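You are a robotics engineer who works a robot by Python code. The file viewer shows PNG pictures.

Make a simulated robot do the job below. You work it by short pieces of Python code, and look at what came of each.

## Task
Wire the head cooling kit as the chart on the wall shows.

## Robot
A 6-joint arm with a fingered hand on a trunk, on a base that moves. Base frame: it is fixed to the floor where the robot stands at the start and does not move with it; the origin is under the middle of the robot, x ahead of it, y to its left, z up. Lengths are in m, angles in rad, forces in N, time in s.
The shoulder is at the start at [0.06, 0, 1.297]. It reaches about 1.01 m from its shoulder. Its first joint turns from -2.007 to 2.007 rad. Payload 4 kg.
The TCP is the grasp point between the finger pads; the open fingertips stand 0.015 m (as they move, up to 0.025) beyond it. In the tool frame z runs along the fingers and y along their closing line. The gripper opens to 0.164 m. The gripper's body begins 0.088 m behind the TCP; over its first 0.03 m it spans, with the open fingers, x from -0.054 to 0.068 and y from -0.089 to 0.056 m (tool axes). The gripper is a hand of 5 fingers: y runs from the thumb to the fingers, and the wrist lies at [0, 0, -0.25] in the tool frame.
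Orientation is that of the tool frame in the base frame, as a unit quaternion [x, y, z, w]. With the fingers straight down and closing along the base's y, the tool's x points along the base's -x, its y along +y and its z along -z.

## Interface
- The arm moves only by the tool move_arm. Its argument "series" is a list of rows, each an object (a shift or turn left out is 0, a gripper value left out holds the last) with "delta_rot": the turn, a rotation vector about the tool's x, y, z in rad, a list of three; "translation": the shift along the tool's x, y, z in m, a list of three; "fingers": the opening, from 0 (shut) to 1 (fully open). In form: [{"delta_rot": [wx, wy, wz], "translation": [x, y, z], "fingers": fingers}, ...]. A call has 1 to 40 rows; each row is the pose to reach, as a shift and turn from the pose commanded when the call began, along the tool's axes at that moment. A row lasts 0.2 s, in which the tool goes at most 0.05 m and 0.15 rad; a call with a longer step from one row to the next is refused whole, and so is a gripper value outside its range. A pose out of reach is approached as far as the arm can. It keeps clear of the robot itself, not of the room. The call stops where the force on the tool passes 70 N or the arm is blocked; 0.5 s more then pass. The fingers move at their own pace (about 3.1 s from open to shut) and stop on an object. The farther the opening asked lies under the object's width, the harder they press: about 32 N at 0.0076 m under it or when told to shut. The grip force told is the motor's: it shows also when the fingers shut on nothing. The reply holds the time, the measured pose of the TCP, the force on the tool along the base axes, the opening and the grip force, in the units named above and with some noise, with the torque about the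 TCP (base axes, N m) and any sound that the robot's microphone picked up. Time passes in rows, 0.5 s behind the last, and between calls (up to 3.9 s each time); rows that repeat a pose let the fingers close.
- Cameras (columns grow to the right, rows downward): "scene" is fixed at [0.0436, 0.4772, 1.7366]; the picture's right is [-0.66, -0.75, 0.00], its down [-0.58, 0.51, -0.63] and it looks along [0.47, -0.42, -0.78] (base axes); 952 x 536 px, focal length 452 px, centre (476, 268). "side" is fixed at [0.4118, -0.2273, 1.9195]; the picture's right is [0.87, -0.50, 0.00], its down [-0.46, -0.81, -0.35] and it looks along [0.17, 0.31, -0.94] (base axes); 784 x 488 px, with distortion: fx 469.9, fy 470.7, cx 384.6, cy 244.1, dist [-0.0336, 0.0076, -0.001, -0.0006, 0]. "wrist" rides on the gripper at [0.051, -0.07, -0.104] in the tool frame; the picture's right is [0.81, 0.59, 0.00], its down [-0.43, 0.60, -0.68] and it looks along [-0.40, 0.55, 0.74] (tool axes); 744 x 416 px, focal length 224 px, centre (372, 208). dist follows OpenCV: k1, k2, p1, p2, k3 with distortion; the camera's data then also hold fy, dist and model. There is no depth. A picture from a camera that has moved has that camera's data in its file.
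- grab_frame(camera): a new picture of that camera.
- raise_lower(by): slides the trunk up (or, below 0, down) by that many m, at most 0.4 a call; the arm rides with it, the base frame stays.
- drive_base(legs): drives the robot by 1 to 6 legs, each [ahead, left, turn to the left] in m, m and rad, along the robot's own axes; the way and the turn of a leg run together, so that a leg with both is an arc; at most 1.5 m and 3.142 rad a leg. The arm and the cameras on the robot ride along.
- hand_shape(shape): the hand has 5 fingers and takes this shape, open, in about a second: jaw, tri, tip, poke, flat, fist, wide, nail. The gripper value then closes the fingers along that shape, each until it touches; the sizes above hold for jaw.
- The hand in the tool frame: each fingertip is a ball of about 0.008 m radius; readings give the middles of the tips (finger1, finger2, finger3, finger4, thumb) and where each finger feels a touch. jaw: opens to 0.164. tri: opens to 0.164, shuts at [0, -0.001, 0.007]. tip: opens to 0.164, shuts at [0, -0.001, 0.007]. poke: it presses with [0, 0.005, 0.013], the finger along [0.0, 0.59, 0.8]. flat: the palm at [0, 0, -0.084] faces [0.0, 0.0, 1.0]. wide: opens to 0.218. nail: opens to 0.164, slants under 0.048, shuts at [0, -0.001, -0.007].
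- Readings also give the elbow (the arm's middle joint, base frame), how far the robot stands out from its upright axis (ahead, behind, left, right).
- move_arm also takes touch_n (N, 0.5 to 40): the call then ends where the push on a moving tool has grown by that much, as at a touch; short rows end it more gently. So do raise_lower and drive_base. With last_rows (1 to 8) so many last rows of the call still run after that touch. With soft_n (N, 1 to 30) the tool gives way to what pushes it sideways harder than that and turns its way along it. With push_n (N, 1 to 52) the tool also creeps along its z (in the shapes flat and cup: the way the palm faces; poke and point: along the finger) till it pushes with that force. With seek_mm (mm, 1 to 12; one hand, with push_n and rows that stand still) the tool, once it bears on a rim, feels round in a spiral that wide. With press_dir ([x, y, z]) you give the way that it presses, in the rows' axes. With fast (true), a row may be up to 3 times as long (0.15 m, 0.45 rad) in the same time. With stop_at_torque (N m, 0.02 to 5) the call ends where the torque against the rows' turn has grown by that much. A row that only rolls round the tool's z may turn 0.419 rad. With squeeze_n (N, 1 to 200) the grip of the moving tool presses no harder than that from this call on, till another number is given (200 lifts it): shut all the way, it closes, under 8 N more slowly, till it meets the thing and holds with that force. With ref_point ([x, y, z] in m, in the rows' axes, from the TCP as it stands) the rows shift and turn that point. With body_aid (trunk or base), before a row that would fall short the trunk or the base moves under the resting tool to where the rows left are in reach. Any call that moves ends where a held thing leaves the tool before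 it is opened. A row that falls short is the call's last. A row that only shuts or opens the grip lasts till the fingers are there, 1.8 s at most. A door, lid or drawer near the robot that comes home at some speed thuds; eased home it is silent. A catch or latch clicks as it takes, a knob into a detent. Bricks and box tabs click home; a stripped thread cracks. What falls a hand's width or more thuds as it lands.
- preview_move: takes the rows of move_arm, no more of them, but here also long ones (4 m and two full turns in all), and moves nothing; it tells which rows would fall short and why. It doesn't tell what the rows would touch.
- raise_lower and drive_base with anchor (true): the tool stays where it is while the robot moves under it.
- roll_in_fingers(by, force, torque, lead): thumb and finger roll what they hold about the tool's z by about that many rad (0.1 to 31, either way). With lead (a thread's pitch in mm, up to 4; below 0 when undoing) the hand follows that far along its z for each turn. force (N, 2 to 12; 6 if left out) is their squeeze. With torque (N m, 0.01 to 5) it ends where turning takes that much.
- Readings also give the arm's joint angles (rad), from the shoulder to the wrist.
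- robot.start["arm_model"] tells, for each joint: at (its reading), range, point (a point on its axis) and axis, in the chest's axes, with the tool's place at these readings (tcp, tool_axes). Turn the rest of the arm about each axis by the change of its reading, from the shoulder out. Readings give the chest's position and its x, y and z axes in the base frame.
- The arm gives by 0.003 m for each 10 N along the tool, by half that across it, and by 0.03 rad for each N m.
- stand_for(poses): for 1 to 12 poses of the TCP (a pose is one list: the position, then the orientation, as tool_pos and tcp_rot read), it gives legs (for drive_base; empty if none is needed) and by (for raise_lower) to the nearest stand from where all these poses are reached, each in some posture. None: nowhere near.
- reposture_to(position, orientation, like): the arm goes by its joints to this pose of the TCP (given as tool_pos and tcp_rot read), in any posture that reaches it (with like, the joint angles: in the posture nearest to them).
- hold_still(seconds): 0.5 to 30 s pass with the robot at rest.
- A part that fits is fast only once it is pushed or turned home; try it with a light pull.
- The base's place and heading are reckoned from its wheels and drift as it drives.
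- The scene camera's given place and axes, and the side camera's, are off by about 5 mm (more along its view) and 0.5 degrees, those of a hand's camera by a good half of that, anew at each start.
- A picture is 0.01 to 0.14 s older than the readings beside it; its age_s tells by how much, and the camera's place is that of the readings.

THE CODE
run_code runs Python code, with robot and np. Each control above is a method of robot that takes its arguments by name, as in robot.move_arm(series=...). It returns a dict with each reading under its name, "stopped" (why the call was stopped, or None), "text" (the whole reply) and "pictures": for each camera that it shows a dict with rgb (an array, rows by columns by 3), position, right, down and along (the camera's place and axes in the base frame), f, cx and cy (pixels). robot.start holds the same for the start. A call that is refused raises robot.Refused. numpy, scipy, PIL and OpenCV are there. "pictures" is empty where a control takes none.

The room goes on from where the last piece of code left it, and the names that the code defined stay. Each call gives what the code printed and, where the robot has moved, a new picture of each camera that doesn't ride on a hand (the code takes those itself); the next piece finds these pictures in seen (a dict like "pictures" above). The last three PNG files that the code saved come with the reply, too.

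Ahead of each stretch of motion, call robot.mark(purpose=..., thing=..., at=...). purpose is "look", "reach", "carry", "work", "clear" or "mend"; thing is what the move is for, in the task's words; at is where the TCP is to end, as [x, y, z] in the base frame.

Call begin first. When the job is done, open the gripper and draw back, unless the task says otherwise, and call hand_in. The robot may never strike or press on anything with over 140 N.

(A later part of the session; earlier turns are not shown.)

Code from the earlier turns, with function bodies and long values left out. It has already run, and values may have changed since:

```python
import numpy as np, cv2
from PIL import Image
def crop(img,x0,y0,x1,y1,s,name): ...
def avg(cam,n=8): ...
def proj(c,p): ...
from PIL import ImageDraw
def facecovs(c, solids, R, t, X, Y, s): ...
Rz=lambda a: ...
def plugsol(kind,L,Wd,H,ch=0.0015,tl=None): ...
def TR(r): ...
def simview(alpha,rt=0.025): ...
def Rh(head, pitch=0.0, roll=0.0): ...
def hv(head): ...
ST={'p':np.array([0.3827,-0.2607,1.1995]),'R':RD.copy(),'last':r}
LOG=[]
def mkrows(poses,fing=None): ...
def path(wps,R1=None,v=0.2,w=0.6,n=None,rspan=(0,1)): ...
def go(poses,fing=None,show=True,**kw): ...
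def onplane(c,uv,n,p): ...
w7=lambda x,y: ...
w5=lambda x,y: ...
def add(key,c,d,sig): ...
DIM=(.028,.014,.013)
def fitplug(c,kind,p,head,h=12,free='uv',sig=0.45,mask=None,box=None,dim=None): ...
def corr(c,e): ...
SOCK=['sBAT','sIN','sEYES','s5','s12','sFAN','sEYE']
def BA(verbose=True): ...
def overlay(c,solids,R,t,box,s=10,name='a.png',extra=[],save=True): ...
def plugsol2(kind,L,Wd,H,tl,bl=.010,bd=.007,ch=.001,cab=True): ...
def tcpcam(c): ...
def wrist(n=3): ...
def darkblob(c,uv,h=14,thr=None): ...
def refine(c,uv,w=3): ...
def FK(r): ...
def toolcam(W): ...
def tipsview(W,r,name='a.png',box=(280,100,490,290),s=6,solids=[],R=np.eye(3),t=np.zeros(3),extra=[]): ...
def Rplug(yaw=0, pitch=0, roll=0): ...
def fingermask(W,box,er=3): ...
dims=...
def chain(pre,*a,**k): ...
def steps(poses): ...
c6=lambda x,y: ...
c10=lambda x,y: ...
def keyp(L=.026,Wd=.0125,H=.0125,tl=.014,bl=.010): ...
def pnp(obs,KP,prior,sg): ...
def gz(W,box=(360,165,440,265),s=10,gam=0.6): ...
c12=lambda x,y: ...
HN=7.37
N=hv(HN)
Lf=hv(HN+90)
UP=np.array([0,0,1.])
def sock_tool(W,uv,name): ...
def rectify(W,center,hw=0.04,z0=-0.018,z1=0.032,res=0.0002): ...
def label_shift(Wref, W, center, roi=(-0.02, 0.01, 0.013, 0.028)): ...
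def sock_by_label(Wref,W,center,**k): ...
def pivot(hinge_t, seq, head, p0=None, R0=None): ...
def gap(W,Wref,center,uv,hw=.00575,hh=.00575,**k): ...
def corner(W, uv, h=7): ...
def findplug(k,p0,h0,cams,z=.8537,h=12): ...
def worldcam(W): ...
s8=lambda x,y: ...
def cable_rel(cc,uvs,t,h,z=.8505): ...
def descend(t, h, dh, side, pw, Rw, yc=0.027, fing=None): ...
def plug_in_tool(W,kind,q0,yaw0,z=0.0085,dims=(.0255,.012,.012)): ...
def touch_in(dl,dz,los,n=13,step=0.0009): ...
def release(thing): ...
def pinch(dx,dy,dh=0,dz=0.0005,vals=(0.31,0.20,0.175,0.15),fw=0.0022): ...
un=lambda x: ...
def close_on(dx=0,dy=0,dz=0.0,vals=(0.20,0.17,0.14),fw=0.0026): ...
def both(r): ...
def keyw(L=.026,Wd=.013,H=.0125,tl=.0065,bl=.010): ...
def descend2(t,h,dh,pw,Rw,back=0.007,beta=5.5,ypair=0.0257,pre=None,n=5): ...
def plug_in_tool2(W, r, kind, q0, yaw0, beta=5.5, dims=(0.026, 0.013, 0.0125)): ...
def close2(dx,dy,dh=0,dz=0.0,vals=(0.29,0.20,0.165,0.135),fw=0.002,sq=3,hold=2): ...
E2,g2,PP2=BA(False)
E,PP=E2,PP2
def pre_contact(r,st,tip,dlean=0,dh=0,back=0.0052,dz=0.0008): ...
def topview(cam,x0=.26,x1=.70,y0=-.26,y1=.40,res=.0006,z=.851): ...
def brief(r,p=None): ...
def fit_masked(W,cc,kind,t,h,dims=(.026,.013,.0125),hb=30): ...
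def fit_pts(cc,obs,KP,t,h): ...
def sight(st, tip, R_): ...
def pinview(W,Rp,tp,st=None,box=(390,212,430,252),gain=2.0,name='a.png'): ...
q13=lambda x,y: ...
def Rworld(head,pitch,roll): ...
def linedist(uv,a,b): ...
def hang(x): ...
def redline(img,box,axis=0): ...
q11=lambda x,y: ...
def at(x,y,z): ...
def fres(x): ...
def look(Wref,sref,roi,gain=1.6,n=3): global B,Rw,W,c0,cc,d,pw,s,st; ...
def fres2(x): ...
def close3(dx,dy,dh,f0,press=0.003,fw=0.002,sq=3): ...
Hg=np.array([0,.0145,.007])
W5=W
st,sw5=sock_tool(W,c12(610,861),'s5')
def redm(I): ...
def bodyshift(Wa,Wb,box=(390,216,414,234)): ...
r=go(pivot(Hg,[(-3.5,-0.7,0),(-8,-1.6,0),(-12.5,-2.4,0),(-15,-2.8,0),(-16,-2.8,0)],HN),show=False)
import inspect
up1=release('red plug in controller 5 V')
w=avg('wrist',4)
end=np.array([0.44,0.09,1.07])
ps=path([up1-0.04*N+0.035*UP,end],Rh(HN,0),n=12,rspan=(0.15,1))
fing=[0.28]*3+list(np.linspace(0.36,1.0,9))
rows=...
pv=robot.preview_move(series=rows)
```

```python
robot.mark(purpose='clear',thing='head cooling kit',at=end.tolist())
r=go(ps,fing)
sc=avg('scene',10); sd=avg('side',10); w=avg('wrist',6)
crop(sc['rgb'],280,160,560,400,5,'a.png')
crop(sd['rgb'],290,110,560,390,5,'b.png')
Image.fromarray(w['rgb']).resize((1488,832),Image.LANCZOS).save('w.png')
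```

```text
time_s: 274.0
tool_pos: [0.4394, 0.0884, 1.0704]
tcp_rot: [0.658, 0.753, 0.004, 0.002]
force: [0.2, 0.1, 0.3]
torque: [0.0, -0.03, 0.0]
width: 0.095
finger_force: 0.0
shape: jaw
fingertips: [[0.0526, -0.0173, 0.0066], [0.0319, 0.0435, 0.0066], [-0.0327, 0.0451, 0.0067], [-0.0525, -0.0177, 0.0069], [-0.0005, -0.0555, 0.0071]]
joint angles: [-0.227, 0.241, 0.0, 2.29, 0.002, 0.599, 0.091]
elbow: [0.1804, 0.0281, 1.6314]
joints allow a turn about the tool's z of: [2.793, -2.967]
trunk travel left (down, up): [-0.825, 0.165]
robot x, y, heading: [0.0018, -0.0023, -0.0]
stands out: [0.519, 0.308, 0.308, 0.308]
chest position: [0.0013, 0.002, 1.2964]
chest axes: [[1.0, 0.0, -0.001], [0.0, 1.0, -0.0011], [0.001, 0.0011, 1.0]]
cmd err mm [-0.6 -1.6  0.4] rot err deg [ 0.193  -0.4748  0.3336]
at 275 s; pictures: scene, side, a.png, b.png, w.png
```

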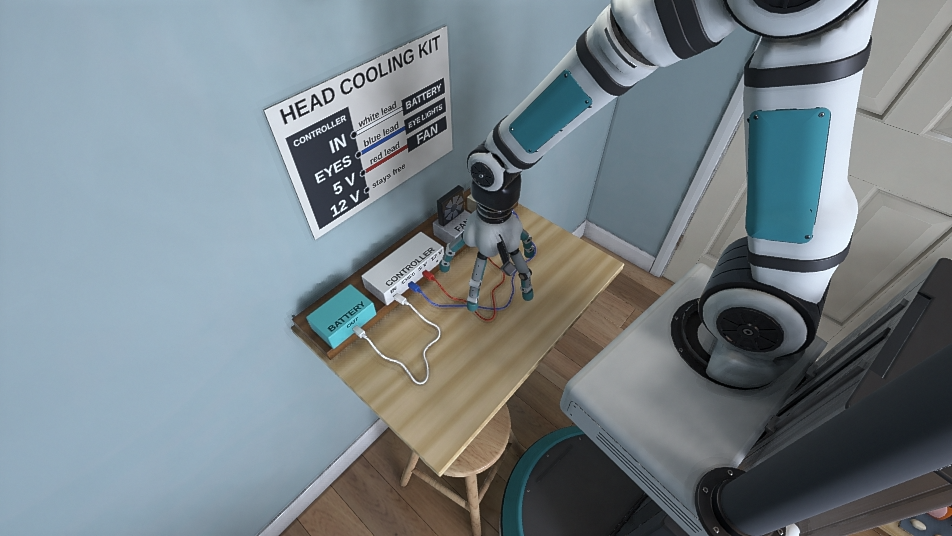

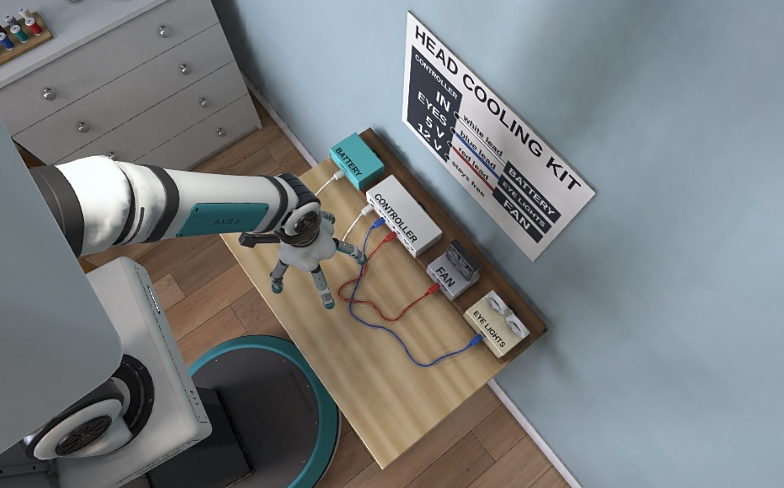

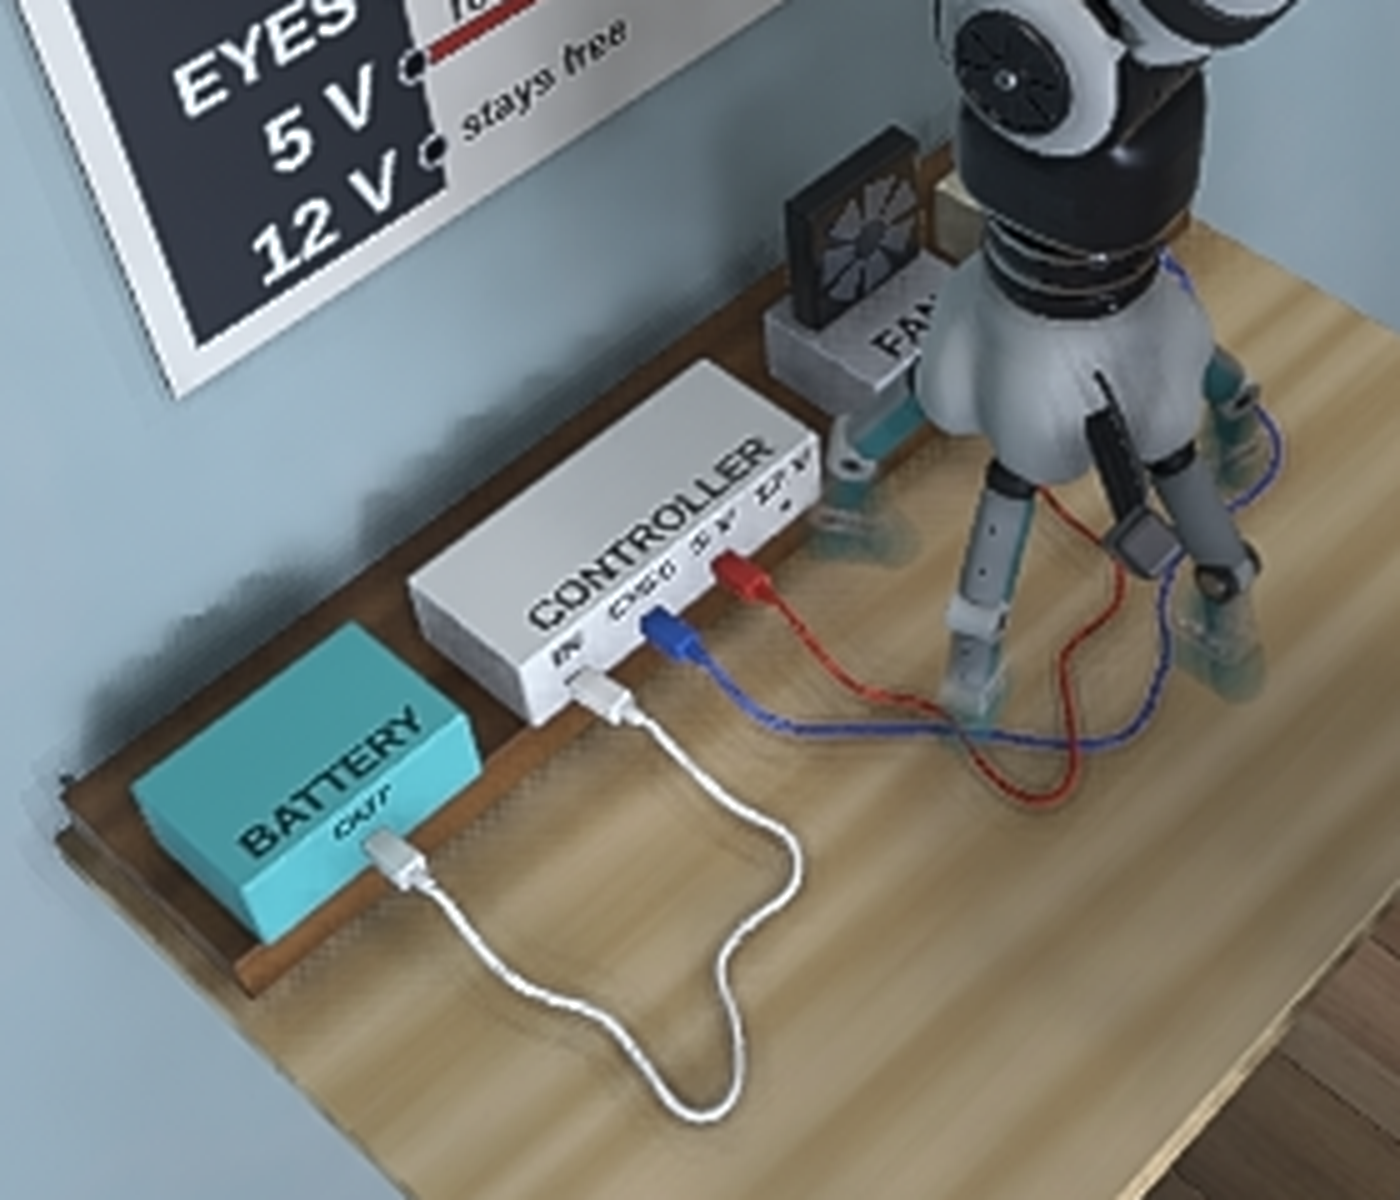

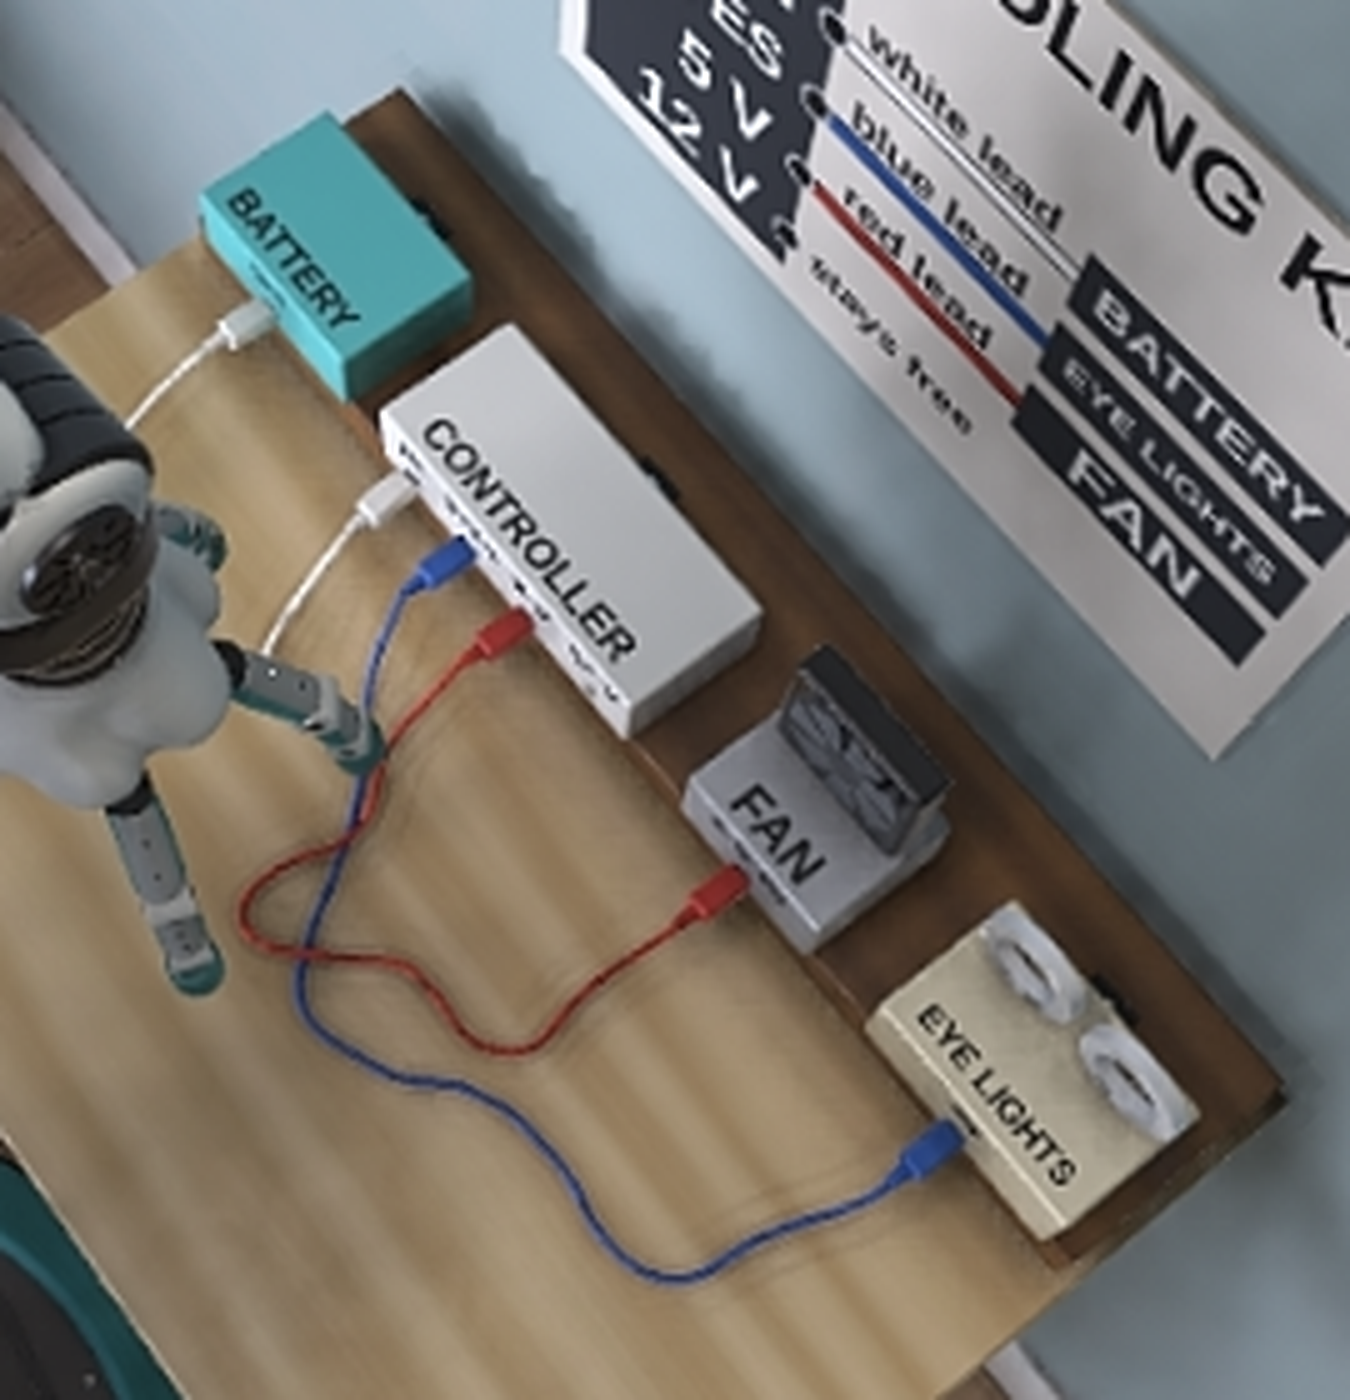

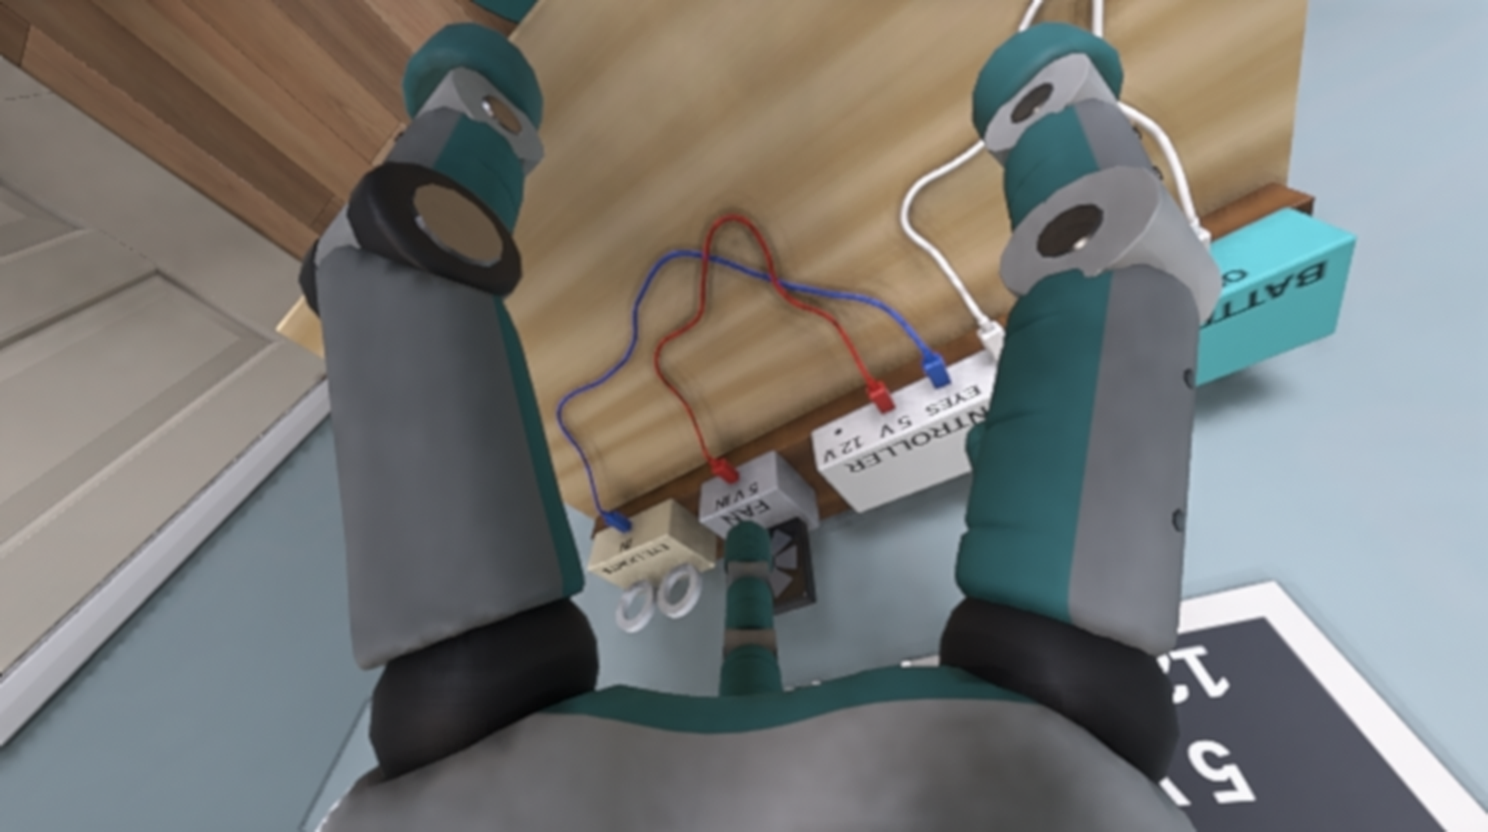

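```python
sd=avg('side',16); sc=avg('scene',16)
im=topview(corr(sd,E['D']),x0=.54,x1=.70,y0=-.22,y1=.40,res=.00035,z=.90); im.save('a.png')
s0=robot.start['pictures']['side']['rgb']
A=Image.fromarray(s0).crop((210,100,570,480)).resize((900,950),Image.LANCZOS); B=Image.fromarray(sd['rgb']).crop((210,100,570,480)).resize((900,950),Image.LANCZOS)
C=Image.new('RGB',(1800,950)); C.paste(A,(0,0)); C.paste(B,(900,0)); C.save('b.png')
crop(sc['rgb'],340,250,460,350,12,'c.png')
print(robot.grab_frame(camera='side')['text'][:400])
```

```text
taken
at 275 s; pictures: a.png, b.png, c.png
```

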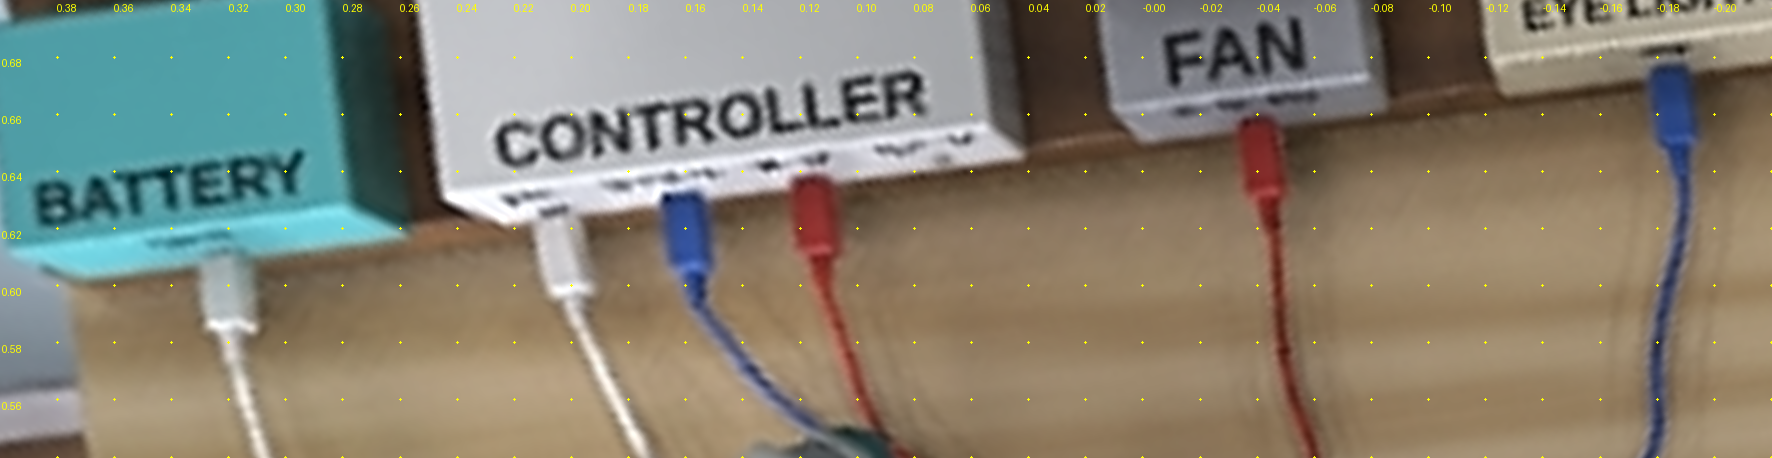

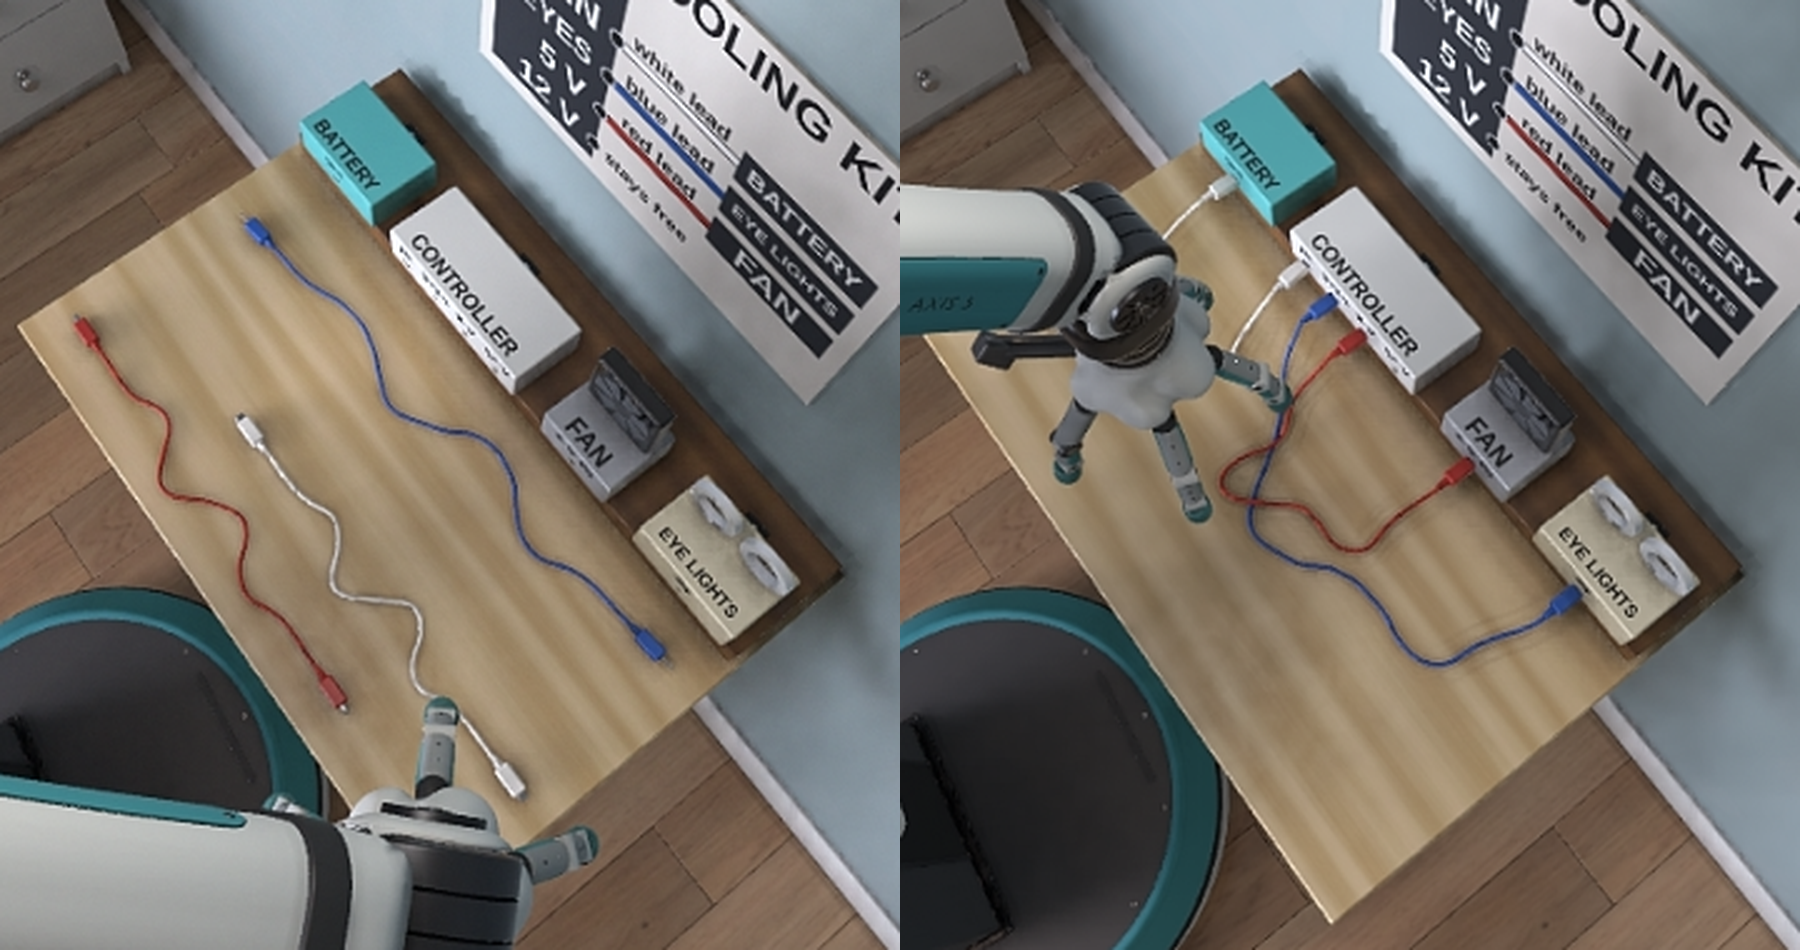

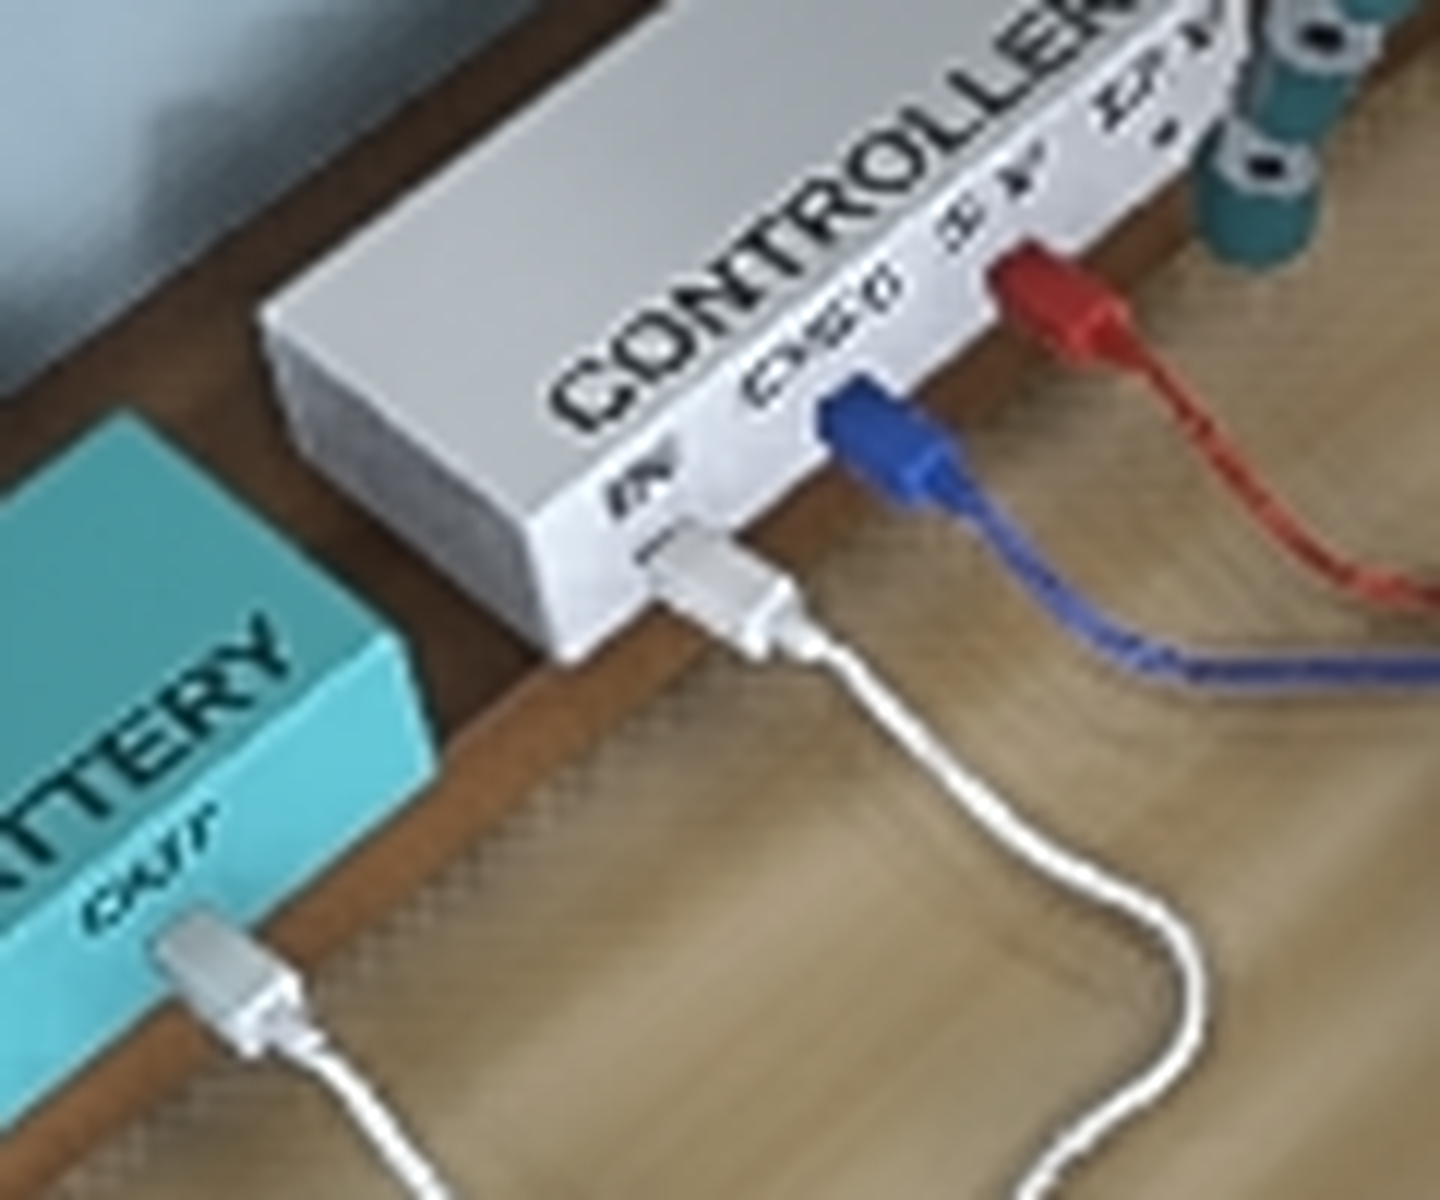

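```python
for i,r in enumerate(LOG):
    p=np.array(r['tool_pos']); F=np.array(r['force'])
    if p@N>0.56 and p[2]>0.88:
        print(i,r['time_s'],'n %.4f l %.4f z %.4f'%(p@N,p@Lf,p[2]),'F',F,'w',r['width'],r['stopped'],r.get('heard'))
print(SOCK); print(DIM); print(dims)
```

```text
0 6.5 n 0.5680 l 0.2416 z 0.8928 F [ 0.  -0.5  0.1] w 0.0559 None None
4 20.2 n 0.5807 l 0.0895 z 0.9016 F [ 0.  -0.4  0. ] w 0.0164 None None
5 21.7 n 0.5954 l 0.0804 z 0.9031 F [-0.4 -0.3  0.2] w 0.016 None None
6 24.0 n 0.5987 l 0.0802 z 0.9006 F [0.1 0.1 0.5] w 0.0161 stopped in row 9: the force on the tool changed by as much as was asked; the commanded pose now lies on the row's line, as far along as the tool got None
7 26.4 n 0.6057 l 0.0784 z 0.9094 F [-2.1  0.1 -2.1] w 0.0168 None None
8 30.1 n 0.6098 l 0.0776 z 0.9048 F [-12.3  -1.3  -3.4] w 0.0168 None None
9 32.0 n 0.6151 l 0.0797 z 0.9039 F [-14.9  -1.2  -2.4] w 0.0176 None snap
10 33.1 n 0.6156 l 0.0777 z 0.9043 F [-23.   -1.2  -1.6] w 0.0161 None None
11 34.8 n 0.6077 l 0.0785 z 0.9049 F [-5.   0.2 -2.1] w 0.0168 None None
12 36.4 n 0.6067 l 0.0792 z 0.9052 F [ 4.2  1.9 -3.5] w 0.0176 None None
13 38.7 n 0.5926 l 0.0808 z 0.9350 F [0.2 0.3 0.2] w 0.0472 None None
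17 51.6 n 0.5703 l -0.2880 z 0.8866 F [-0.3  0.8  0.1] w 0.0536 None None
19 57.0 n 0.5727 l -0.2955 z 0.8816 F [0.1 0.  0.3] w 0.0179 None None
20 60.4 n 0.5844 l -0.2623 z 0.9020 F [ 0.2 -0.5  0.2] w 0.0187 None None
21 61.5 n 0.5956 l -0.2687 z 0.9047 F [-0.5 -0.1 -0.1] w 0.019 None None
22 63.5 n 0.5991 l -0.2706 z 0.9043 F [-0.4  1.   0.2] w 0.0185 stopped in row 7: the force on the tool changed by as much as was asked; the commanded pose now lies on the row's line, as far along as the tool got None
23 66.0 n 0.6049 l -0.2702 z 0.9071 F [-5.6 -0.3 -2.2] w 0.0197 None None
24 68.5 n 0.6167 l -0.2697 z 0.9040 F [-20.2  -2.6  -0.3] w 0.0187 None snap
25 70.4 n 0.6051 l -0.2690 z 0.9053 F [-3.1  0.4 -1.6] w 0.0187 None None
26 71.7 n 0.6048 l -0.2692 z 0.9051 F [ 8.4  3.2 -3.2] w 0.0187 None None
27 73.8 n 0.5879 l -0.2715 z 0.9330 F [ 0.4  0.3 -0.4] w 0.0457 None None
37 101.8 n 0.5892 l 0.1346 z 0.8946 F [ 0.2  0.8 -0.2] w 0.0214 None None
38 103.2 n 0.6046 l 0.1267 z 0.9002 F [0.5 0.5 0.1] w 0.0221 None None
39 104.7 n 0.6042 l 0.1252 z 0.8973 F [-1.4  0.5 -0.2] w 0.0211 stopped in row 4: the force on the tool changed by as much as was asked; the commanded pose now lies on the row's line, as far along as the tool got None
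40 106.5 n 0.6067 l 0.1264 z 0.8994 F [-2.2 -0.7 -1.2] w 0.0225 stopped in row 6: the force on the tool changed by as much as was asked; the commanded pose now lies on the row's line, as far along as the tool got None
41 108.4 n 0.6079 l 0.1260 z 0.9002 F [-7.3 -0.5 -4.8] w 0.023 None None
42 111.1 n 0.6094 l 0.1250 z 0.9036 F [-8.  -1.3 -4.5] w 0.0214 None None
43 112.5 n 0.6141 l 0.1247 z 0.9047 F [-14.   -1.9  -3.3] w 0.021 None snap
44 113.8 n 0.6080 l 0.1255 z 0.9031 F [-2.5 -1.  -0.8] w 0.0229 None None
45 114.9 n 0.6050 l 0.1268 z 0.9023 F [ 6.4  0.3 -3. ] w 0.0206 None None
46 117.0 n 0.5903 l 0.1248 z 0.9319 F [0.  0.4 0.3] w 0.0456 None None
54 137.7 n 0.5962 l 0.2475 z 0.8989 F [ 0.  -1.1 -0.2] w 0.0227 None None
55 138.9 n 0.6042 l 0.2411 z 0.9035 F [-0.3 -0.3  0.4] w 0.0227 None None
56 140.9 n 0.6057 l 0.2407 z 0.9004 F [-2.4 -1.2  0. ] w 0.0227 stopped in row 7: the force on the tool changed by as much as was asked; the commanded pose now lies on the row's line, as far along as the tool got None
57 143.2 n 0.6112 l 0.2398 z 0.9068 F [-8.  -0.9 -0.6] w 0.0223 None None
58 144.6 n 0.6150 l 0.2395 z 0.9073 F [-12.2  -1.1  -1. ] w 0.0225 None snap
59 146.0 n 0.6070 l 0.2408 z 0.9060 F [ 3.2  0.4 -0.4] w 0.0212 None None
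60 147.7 n 0.5941 l 0.2408 z 0.9353 F [ 0.6 -0.5  0.5] w 0.0465 None None
65 166.0 n 0.5897 l -0.1186 z 0.8986 F [ 0.2 -0.9  0. ] w 0.0299 None None
66 168.1 n 0.5999 l -0.1237 z 0.9020 F [-0.3 -0.2 -0.4] w 0.0299 None None
67 173.6 n 0.6059 l -0.1246 z 0.8969 F [0.1 0.  0. ] w 0.0295 stopped in row 11: the force on the tool changed by as much as was asked; the commanded pose now lies on the row's line, as far along as the tool got None
68 176.2 n 0.6107 l -0.1241 z 0.9038 F [-1.6 -0.1 -1.2] w 0.0235 None None
69 178.7 n 0.5984 l -0.1228 z 0.8851 F [ 0.3 -0.1  0.5] w 0.0426 None None
70 190.6 n 0.6069 l -0.1197 z 0.8837 F [ 0.2 -0.6 -0.2] w 0.0318 None None
71 195.9 n 0.6043 l -0.1241 z 0.9004 F [-2.2 -0.2 -0.8] w 0.0303 None None
72 201.8 n 0.6091 l -0.1243 z 0.9038 F [1.1 0.2 0.5] w 0.0285 None None
73 203.9 n 0.6011 l -0.1241 z 0.8832 F [ 0.8 -0.3  0.3] w 0.0422 None None
80 221.7 n 0.5908 l -0.1182 z 0.8969 F [-1.2  1.2  0.9] w 0.0228 None None
81 222.9 n 0.5980 l -0.1216 z 0.9037 F [ 0.  -0.3 -0.1] w 0.0226 None None
82 226.0 n 0.6051 l -0.1246 z 0.8996 F [-1.4 -0.3 -0.1] w 0.0227 stopped in row 13: the force on the tool changed by as much as was asked; the commanded pose now lies on the row's line, as far along as the tool got None
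83 228.0 n 0.6086 l -0.1245 z 0.9051 F [-5.1 -1.9 -2.8] w 0.023 None None
84 234.5 n 0.6154 l -0.1250 z 0.9037 F [-14.6  -3.6  -2.3] w 0.0217 None snap
85 236.0 n 0.6064 l -0.1252 z 0.9026 F [ 4.6 -0.8 -1.7] w 0.0217 None None
86 237.9 n 0.5951 l -0.1246 z 0.9321 F [-0.8 -0.6 -0.5] w 0.0447 None None
91 255.5 n 0.5901 l 0.0383 z 0.9009 F [ 0.3  0.6 -0.3] w 0.0222 None None
92 256.8 n 0.6002 l 0.0361 z 0.9001 F [-0.5  0.  -0.8] w 0.0219 None None
93 259.3 n 0.6056 l 0.0313 z 0.8941 F [-1.5 -0.4 -0.8] w 0.022 stopped in row 10: the force on the tool changed by as much as was asked; the commanded pose now lies on the row's line, as far along as the tool got None
94 261.8 n 0.6077 l 0.0326 z 0.9051 F [-4.6 -0.8 -2.6] w 0.023 None None
95 267.9 n 0.6142 l 0.0328 z 0.9057 F [-12.7  -1.1  -3.5] w 0.022 None snap
96 269.4 n 0.6075 l 0.0321 z 0.9037 F [ 3.6  1.3 -0.4] w 0.0229 None None
97 271.1 n 0.5934 l 0.0341 z 0.9325 F [ 0.3 -0.1 -0.5] w 0.0459 None None
['sBAT', 'sIN', 'sEYES', 's5', 's12', 'sFAN', 'sEYE']
(0.028, 0.014, 0.013)
(0.026, 0.012, 0.012)
at 275 s; pictures: none, as the robot has not moved
```

```python
sd=avg('side',24); sc=avg('scene',24)
cD_=corr(sd,E['D']); cS_=corr(sc,E['S'])
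print({k:np.round(v,4) for k,v in PP2.items() if k in SOCK} if isinstance(PP2,dict) else PP2)
res={}
for nm_,kind_ in [('sBAT','white'),('sIN','white'),('sEYES','blue'),('s5','red'),('sFAN','red'),('sEYE','blue')]:
    s=np.array(PP2[nm_]); print(nm_,'socket n %.4f l %.4f z %.4f'%(s@N,s@Lf,s[2]))
# rectified views at plug top height
def rect_view(cam,l0,z,res=0.0001,n0=0.595,n1=0.665,hw=0.02):
    ns=np.arange(n1,n0,-res); ls=np.arange(l0+hw,l0-hw,-res); L_,N_=np.meshgrid(ls,ns)
    Pw=N_[...,None]*N+L_[...,None]*Lf+np.array([0,0,z])
    uv=proj(cam,Pw.reshape(-1,3)).reshape(*L_.shape,2).astype(np.float32)-.5
    im=Image.fromarray(cv2.remap(cam['rgb'],uv[...,0],uv[...,1],cv2.INTER_CUBIC)); dr=ImageDraw.Draw(im)
    for n_ in np.arange(0.60,0.661,0.01):
        dr.line([(0,(n1-n_)/res),(25,(n1-n_)/res)],fill='yellow'); dr.line([(im.width-25,(n1-n_)/res),(im.width,(n1-n_)/res)],fill='yellow'); dr.text((27,(n1-n_)/res-5),'%.2f'%n_,fill='yellow')
    return im
for cam,fn,ks in ((cD_,'a.png',['sBAT','sIN','sEYES','s5','sFAN','sEYE']),(cS_,'b.png',['sBAT','sIN','sEYES','s5'])):
    ims=[rect_view(cam,np.array(PP2[k])@Lf,PP2[k][2]+0.005,hw=0.015) for k in ks]
    C=Image.new('RGB',(sum(i.width for i in ims),ims[0].height)); x=0
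    for i in ims: C.paste(i,(x,0)); x+=i.width
    C.save(fn)
```

```text
{'s12': array([0.646 , 0.0711, 0.8956]), 's5': array([0.6402, 0.1165, 0.8956]), 'sBAT': array([0.6136, 0.3232, 0.8956]), 'sEYE': array([ 0.6788, -0.1834,  0.8955]), 'sEYES': array([0.6343, 0.1624, 0.8955]), 'sFAN': array([ 0.6602, -0.039 ,  0.8956]), 'sIN': array([0.6284, 0.208 , 0.8956])}
sBAT socket n 0.6500 l 0.2418 z 0.8956
sIN socket n 0.6499 l 0.1257 z 0.8956
sEYES socket n 0.6499 l 0.0797 z 0.8955
s5 socket n 0.6498 l 0.0334 z 0.8956
sFAN socket n 0.6497 l -0.1233 z 0.8956
sEYE socket n 0.6496 l -0.2690 z 0.8955
at 275 s; pictures: a.png, b.png
```

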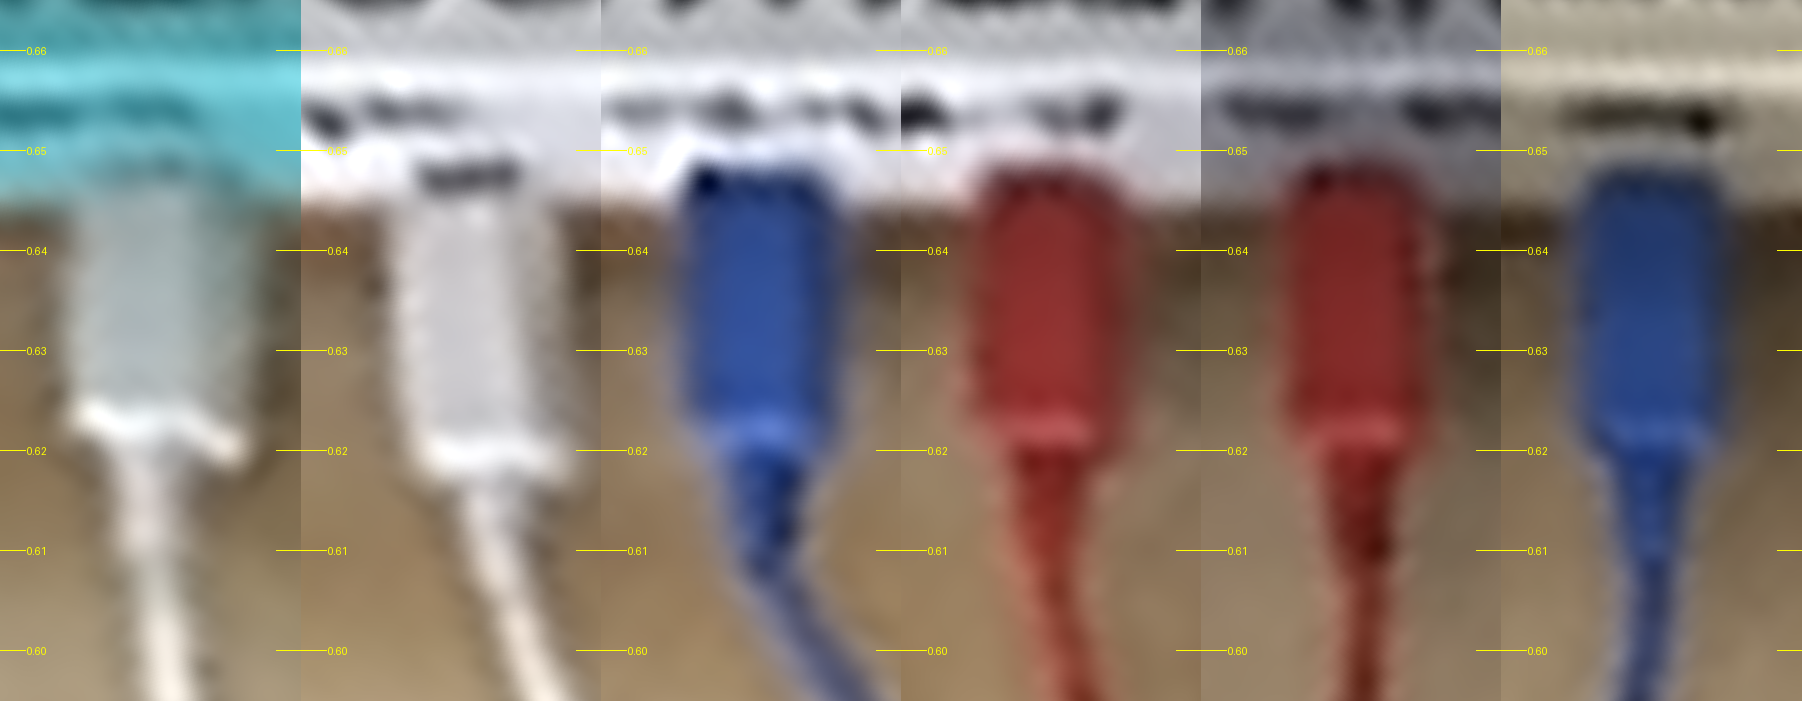

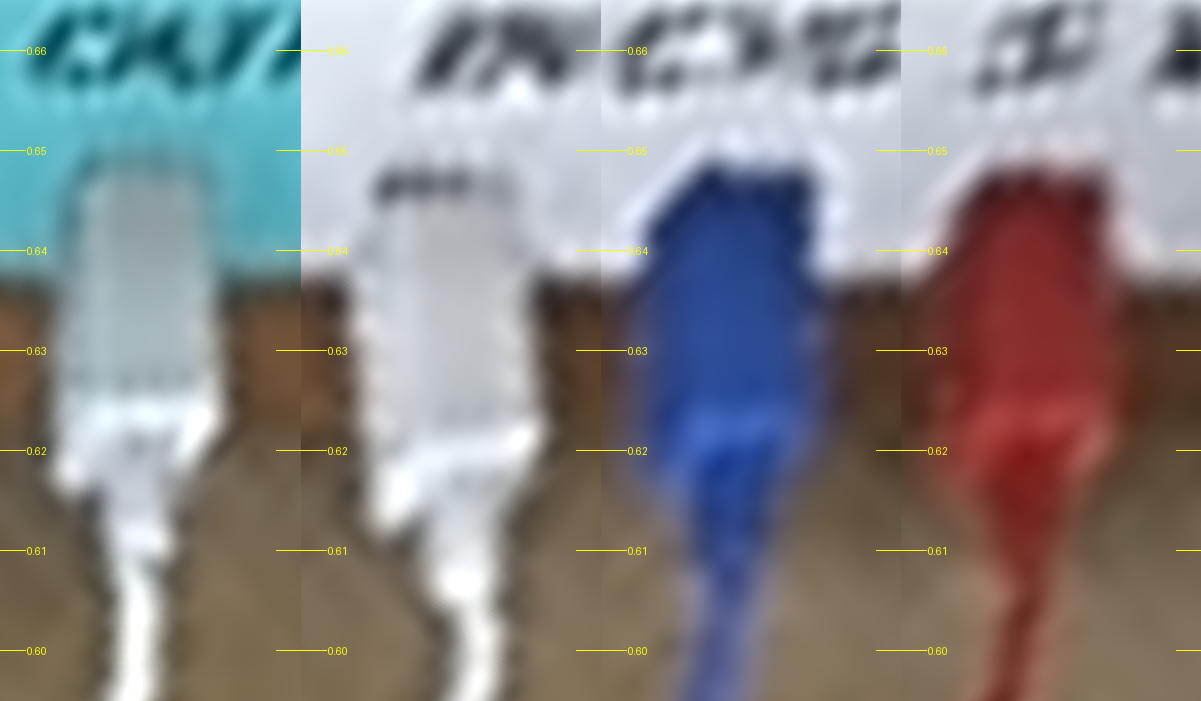

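```python
print([ (i,list(r['pictures'].keys())) for i,r in enumerate(LOG) if 43<=i<=62])
for i in list(range(33,47))+list(range(54,61)):
    r=LOG[i]; p,R=TR(r)
    print(i,r['time_s'],np.round([p@N,p@Lf,p[2]],4),'head %.1f lean %.1f'%(np.degrees(np.arctan2(R[1,1],R[0,1])),np.degrees(np.arcsin(R[2,1]))),r['force'],r['width'],r['finger_force'],r.get('fingertips'),[k for k in r if 'touch' in k and r[k]])
```

```text
[(43, []), (44, []), (45, []), (46, []), (47, []), (48, []), (49, []), (50, []), (51, []), (52, []), (53, []), (54, []), (55, []), (56, []), (57, []), (58, []), (59, []), (60, []), (61, []), (62, [])]
33 88.5 [ 0.4328 -0.2827  0.8687] head -74.0 lean -0.5 [1.3, -2.6, 4.2] 0.0504 0.0 [[0.03, -0.0111, 0.0061], [0.0188, 0.0264, 0.0067], [-0.019, 0.0253, 0.0074], [-0.0307, -0.0096, 0.0074], [0.0002, -0.0332, 0.0062]] []
34 91.8 [ 0.4269 -0.2621  0.8689] head -76.7 lean -5.9 [-0.4, -0.3, 0.0] 0.0474 0.1 [[0.03, -0.0111, 0.0061], [0.0182, 0.0259, 0.0079], [-0.0182, 0.0255, 0.0066], [-0.0307, -0.0096, 0.0074], [0.0002, -0.0318, 0.0072]] []
35 94.0 [ 0.4284 -0.269   0.8681] head -78.6 lean -6.0 [0.1, -0.6, -0.5] 0.0238 0.0 [[0.0172, -0.0046, 0.0052], [0.0132, 0.0162, 0.006], [-0.0134, 0.0159, 0.0065], [-0.0145, -0.0049, 0.0045], [-0.0001, -0.0151, 0.0046]] ['touch']
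36 95.3 [ 0.4272 -0.2677  0.8894] head -78.6 lean -5.9 [0.8, -0.2, 0.1] 0.0213 0.1 [[0.018, -0.0059, 0.007], [0.0131, 0.0148, 0.0075], [-0.0132, 0.0151, 0.0067], [-0.0179, -0.0058, 0.0071], [-0.0005, -0.0191, 0.0072]] ['touch']
37 101.8 [0.5892 0.1346 0.8946] head 8.7 lean 10.1 [0.2, 0.8, -0.2] 0.0214 0.1 [[0.018, -0.0059, 0.007], [0.0121, 0.016, 0.007], [-0.0121, 0.0156, 0.0067], [-0.0179, -0.0058, 0.0071], [-0.0005, -0.0191, 0.0072]] ['touch']
38 103.2 [0.6046 0.1267 0.9002] head 8.6 lean 8.1 [0.5, 0.5, 0.1] 0.0221 0.0 [[0.018, -0.0059, 0.007], [0.0119, 0.0147, 0.0069], [-0.0125, 0.0156, 0.0075], [-0.0179, -0.0058, 0.0071], [-0.0005, -0.0191, 0.0072]] ['touch']
39 104.7 [0.6042 0.1252 0.8973] head 8.7 lean 8.1 [-1.4, 0.5, -0.2] 0.0211 0.1 [[0.018, -0.0059, 0.007], [0.0119, 0.0147, 0.0069], [-0.0125, 0.0156, 0.0075], [-0.0179, -0.0058, 0.0071], [-0.0005, -0.0191, 0.0072]] ['touch']
40 106.5 [0.6067 0.1264 0.8994] head 8.6 lean 8.9 [-2.2, -0.7, -1.2] 0.0225 0.0 [[0.018, -0.0059, 0.007], [0.0119, 0.0147, 0.0069], [-0.0125, 0.0156, 0.0075], [-0.0179, -0.0058, 0.0071], [0.0004, -0.0185, 0.0061]] ['touch']
41 108.4 [0.6079 0.126  0.9002] head 8.9 lean 14.0 [-7.3, -0.5, -4.8] 0.023 0.0 [[0.018, -0.0059, 0.007], [0.0125, 0.0149, 0.0063], [-0.0121, 0.0145, 0.0064], [-0.0179, -0.0058, 0.0071], [0.0001, -0.0202, 0.0052]] ['touch']
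42 111.1 [0.6094 0.125  0.9036] head 8.8 lean 15.0 [-8.0, -1.3, -4.5] 0.0214 0.0 [[0.018, -0.0059, 0.007], [0.0115, 0.0156, 0.0065], [-0.0118, 0.0147, 0.0067], [-0.0179, -0.0058, 0.0071], [-0.0001, -0.019, 0.0073]] ['touch']
43 112.5 [0.6141 0.1247 0.9047] head 9.1 lean 15.5 [-14.0, -1.9, -3.3] 0.021 0.1 [[0.018, -0.0059, 0.007], [0.0115, 0.0156, 0.0065], [-0.0119, 0.0146, 0.0059], [-0.0179, -0.0058, 0.0071], [-0.0001, -0.019, 0.0073]] ['touch']
44 113.8 [0.608  0.1255 0.9031] head 8.9 lean 16.2 [-2.5, -1.0, -0.8] 0.0229 0.1 [[0.018, -0.0059, 0.007], [0.0111, 0.0186, 0.0071], [-0.0117, 0.0184, 0.0084], [-0.0179, -0.0058, 0.0071], [-0.0005, -0.0189, 0.0052]] ['touch']
45 114.9 [0.605  0.1268 0.9023] head 8.9 lean 16.5 [6.4, 0.3, -3.0] 0.0206 0.1 [[0.018, -0.0059, 0.007], [0.0113, 0.0212, 0.0079], [-0.012, 0.0203, 0.0076], [-0.0179, -0.0058, 0.0071], [-0.0005, -0.02, 0.0076]] ['touch']
46 117.0 [0.5903 0.1248 0.9319] head 8.9 lean 16.5 [0.0, 0.4, 0.3] 0.0456 0.0 [[0.0302, -0.01, 0.0058], [0.0098, 0.0242, 0.0043], [-0.0095, 0.0254, 0.0045], [-0.0292, -0.0092, 0.007], [0.0004, -0.031, 0.0069]] []
54 137.7 [0.5962 0.2475 0.8989] head 7.5 lean 6.1 [0.0, -1.1, -0.2] 0.0227 0.0 [[0.0178, -0.0058, 0.0068], [0.0121, 0.0165, 0.007], [-0.0127, 0.0144, 0.007], [-0.0182, -0.0062, 0.0068], [-0.0002, -0.0189, 0.0061]] ['touch']
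55 138.9 [0.6042 0.2411 0.9035] head 9.9 lean 7.7 [-0.3, -0.3, 0.4] 0.0227 0.1 [[0.0178, -0.0058, 0.0068], [0.0122, 0.016, 0.0072], [-0.0109, 0.0161, 0.0066], [-0.0182, -0.0062, 0.0068], [-0.0002, -0.0189, 0.0061]] ['touch']
56 140.9 [0.6057 0.2407 0.9004] head 9.9 lean 7.7 [-2.4, -1.2, 0.0] 0.0227 0.0 [[0.0178, -0.0058, 0.0068], [0.0122, 0.016, 0.0072], [-0.0117, 0.0149, 0.0074], [-0.0182, -0.0062, 0.0068], [-0.0002, -0.0189, 0.0061]] ['touch']
57 143.2 [0.6112 0.2398 0.9068] head 10.0 lean 14.4 [-8.0, -0.9, -0.6] 0.0223 0.0 [[0.0178, -0.0058, 0.0068], [0.0122, 0.016, 0.0072], [-0.0117, 0.0149, 0.0074], [-0.0182, -0.0062, 0.0068], [0.0006, -0.0205, 0.0071]] ['touch']
58 144.6 [0.615  0.2395 0.9073] head 10.0 lean 15.5 [-12.2, -1.1, -1.0] 0.0225 0.0 [[0.0178, -0.0058, 0.0068], [0.012, 0.0141, 0.006], [-0.0112, 0.0134, 0.0061], [-0.0182, -0.0062, 0.0068], [0.0003, -0.0198, 0.0056]] ['touch']
59 146.0 [0.607  0.2408 0.906 ] head 9.9 lean 15.9 [3.2, 0.4, -0.4] 0.0212 0.0 [[0.0178, -0.0058, 0.0068], [0.0124, 0.0202, 0.0086], [-0.012, 0.0201, 0.0083], [-0.0182, -0.0062, 0.0068], [-0.0001, -0.017, 0.006]] ['touch']
60 147.7 [0.5941 0.2408 0.9353] head 10.0 lean 15.8 [0.6, -0.5, 0.5] 0.0465 0.0 [[0.0286, -0.0099, 0.0062], [0.0169, 0.0246, 0.0063], [-0.0144, 0.0264, 0.0054], [-0.0288, -0.0103, 0.0074], [-0.0001, -0.0309, 0.0063]] []
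at 275 s; pictures: none, as the robot has not moved
```

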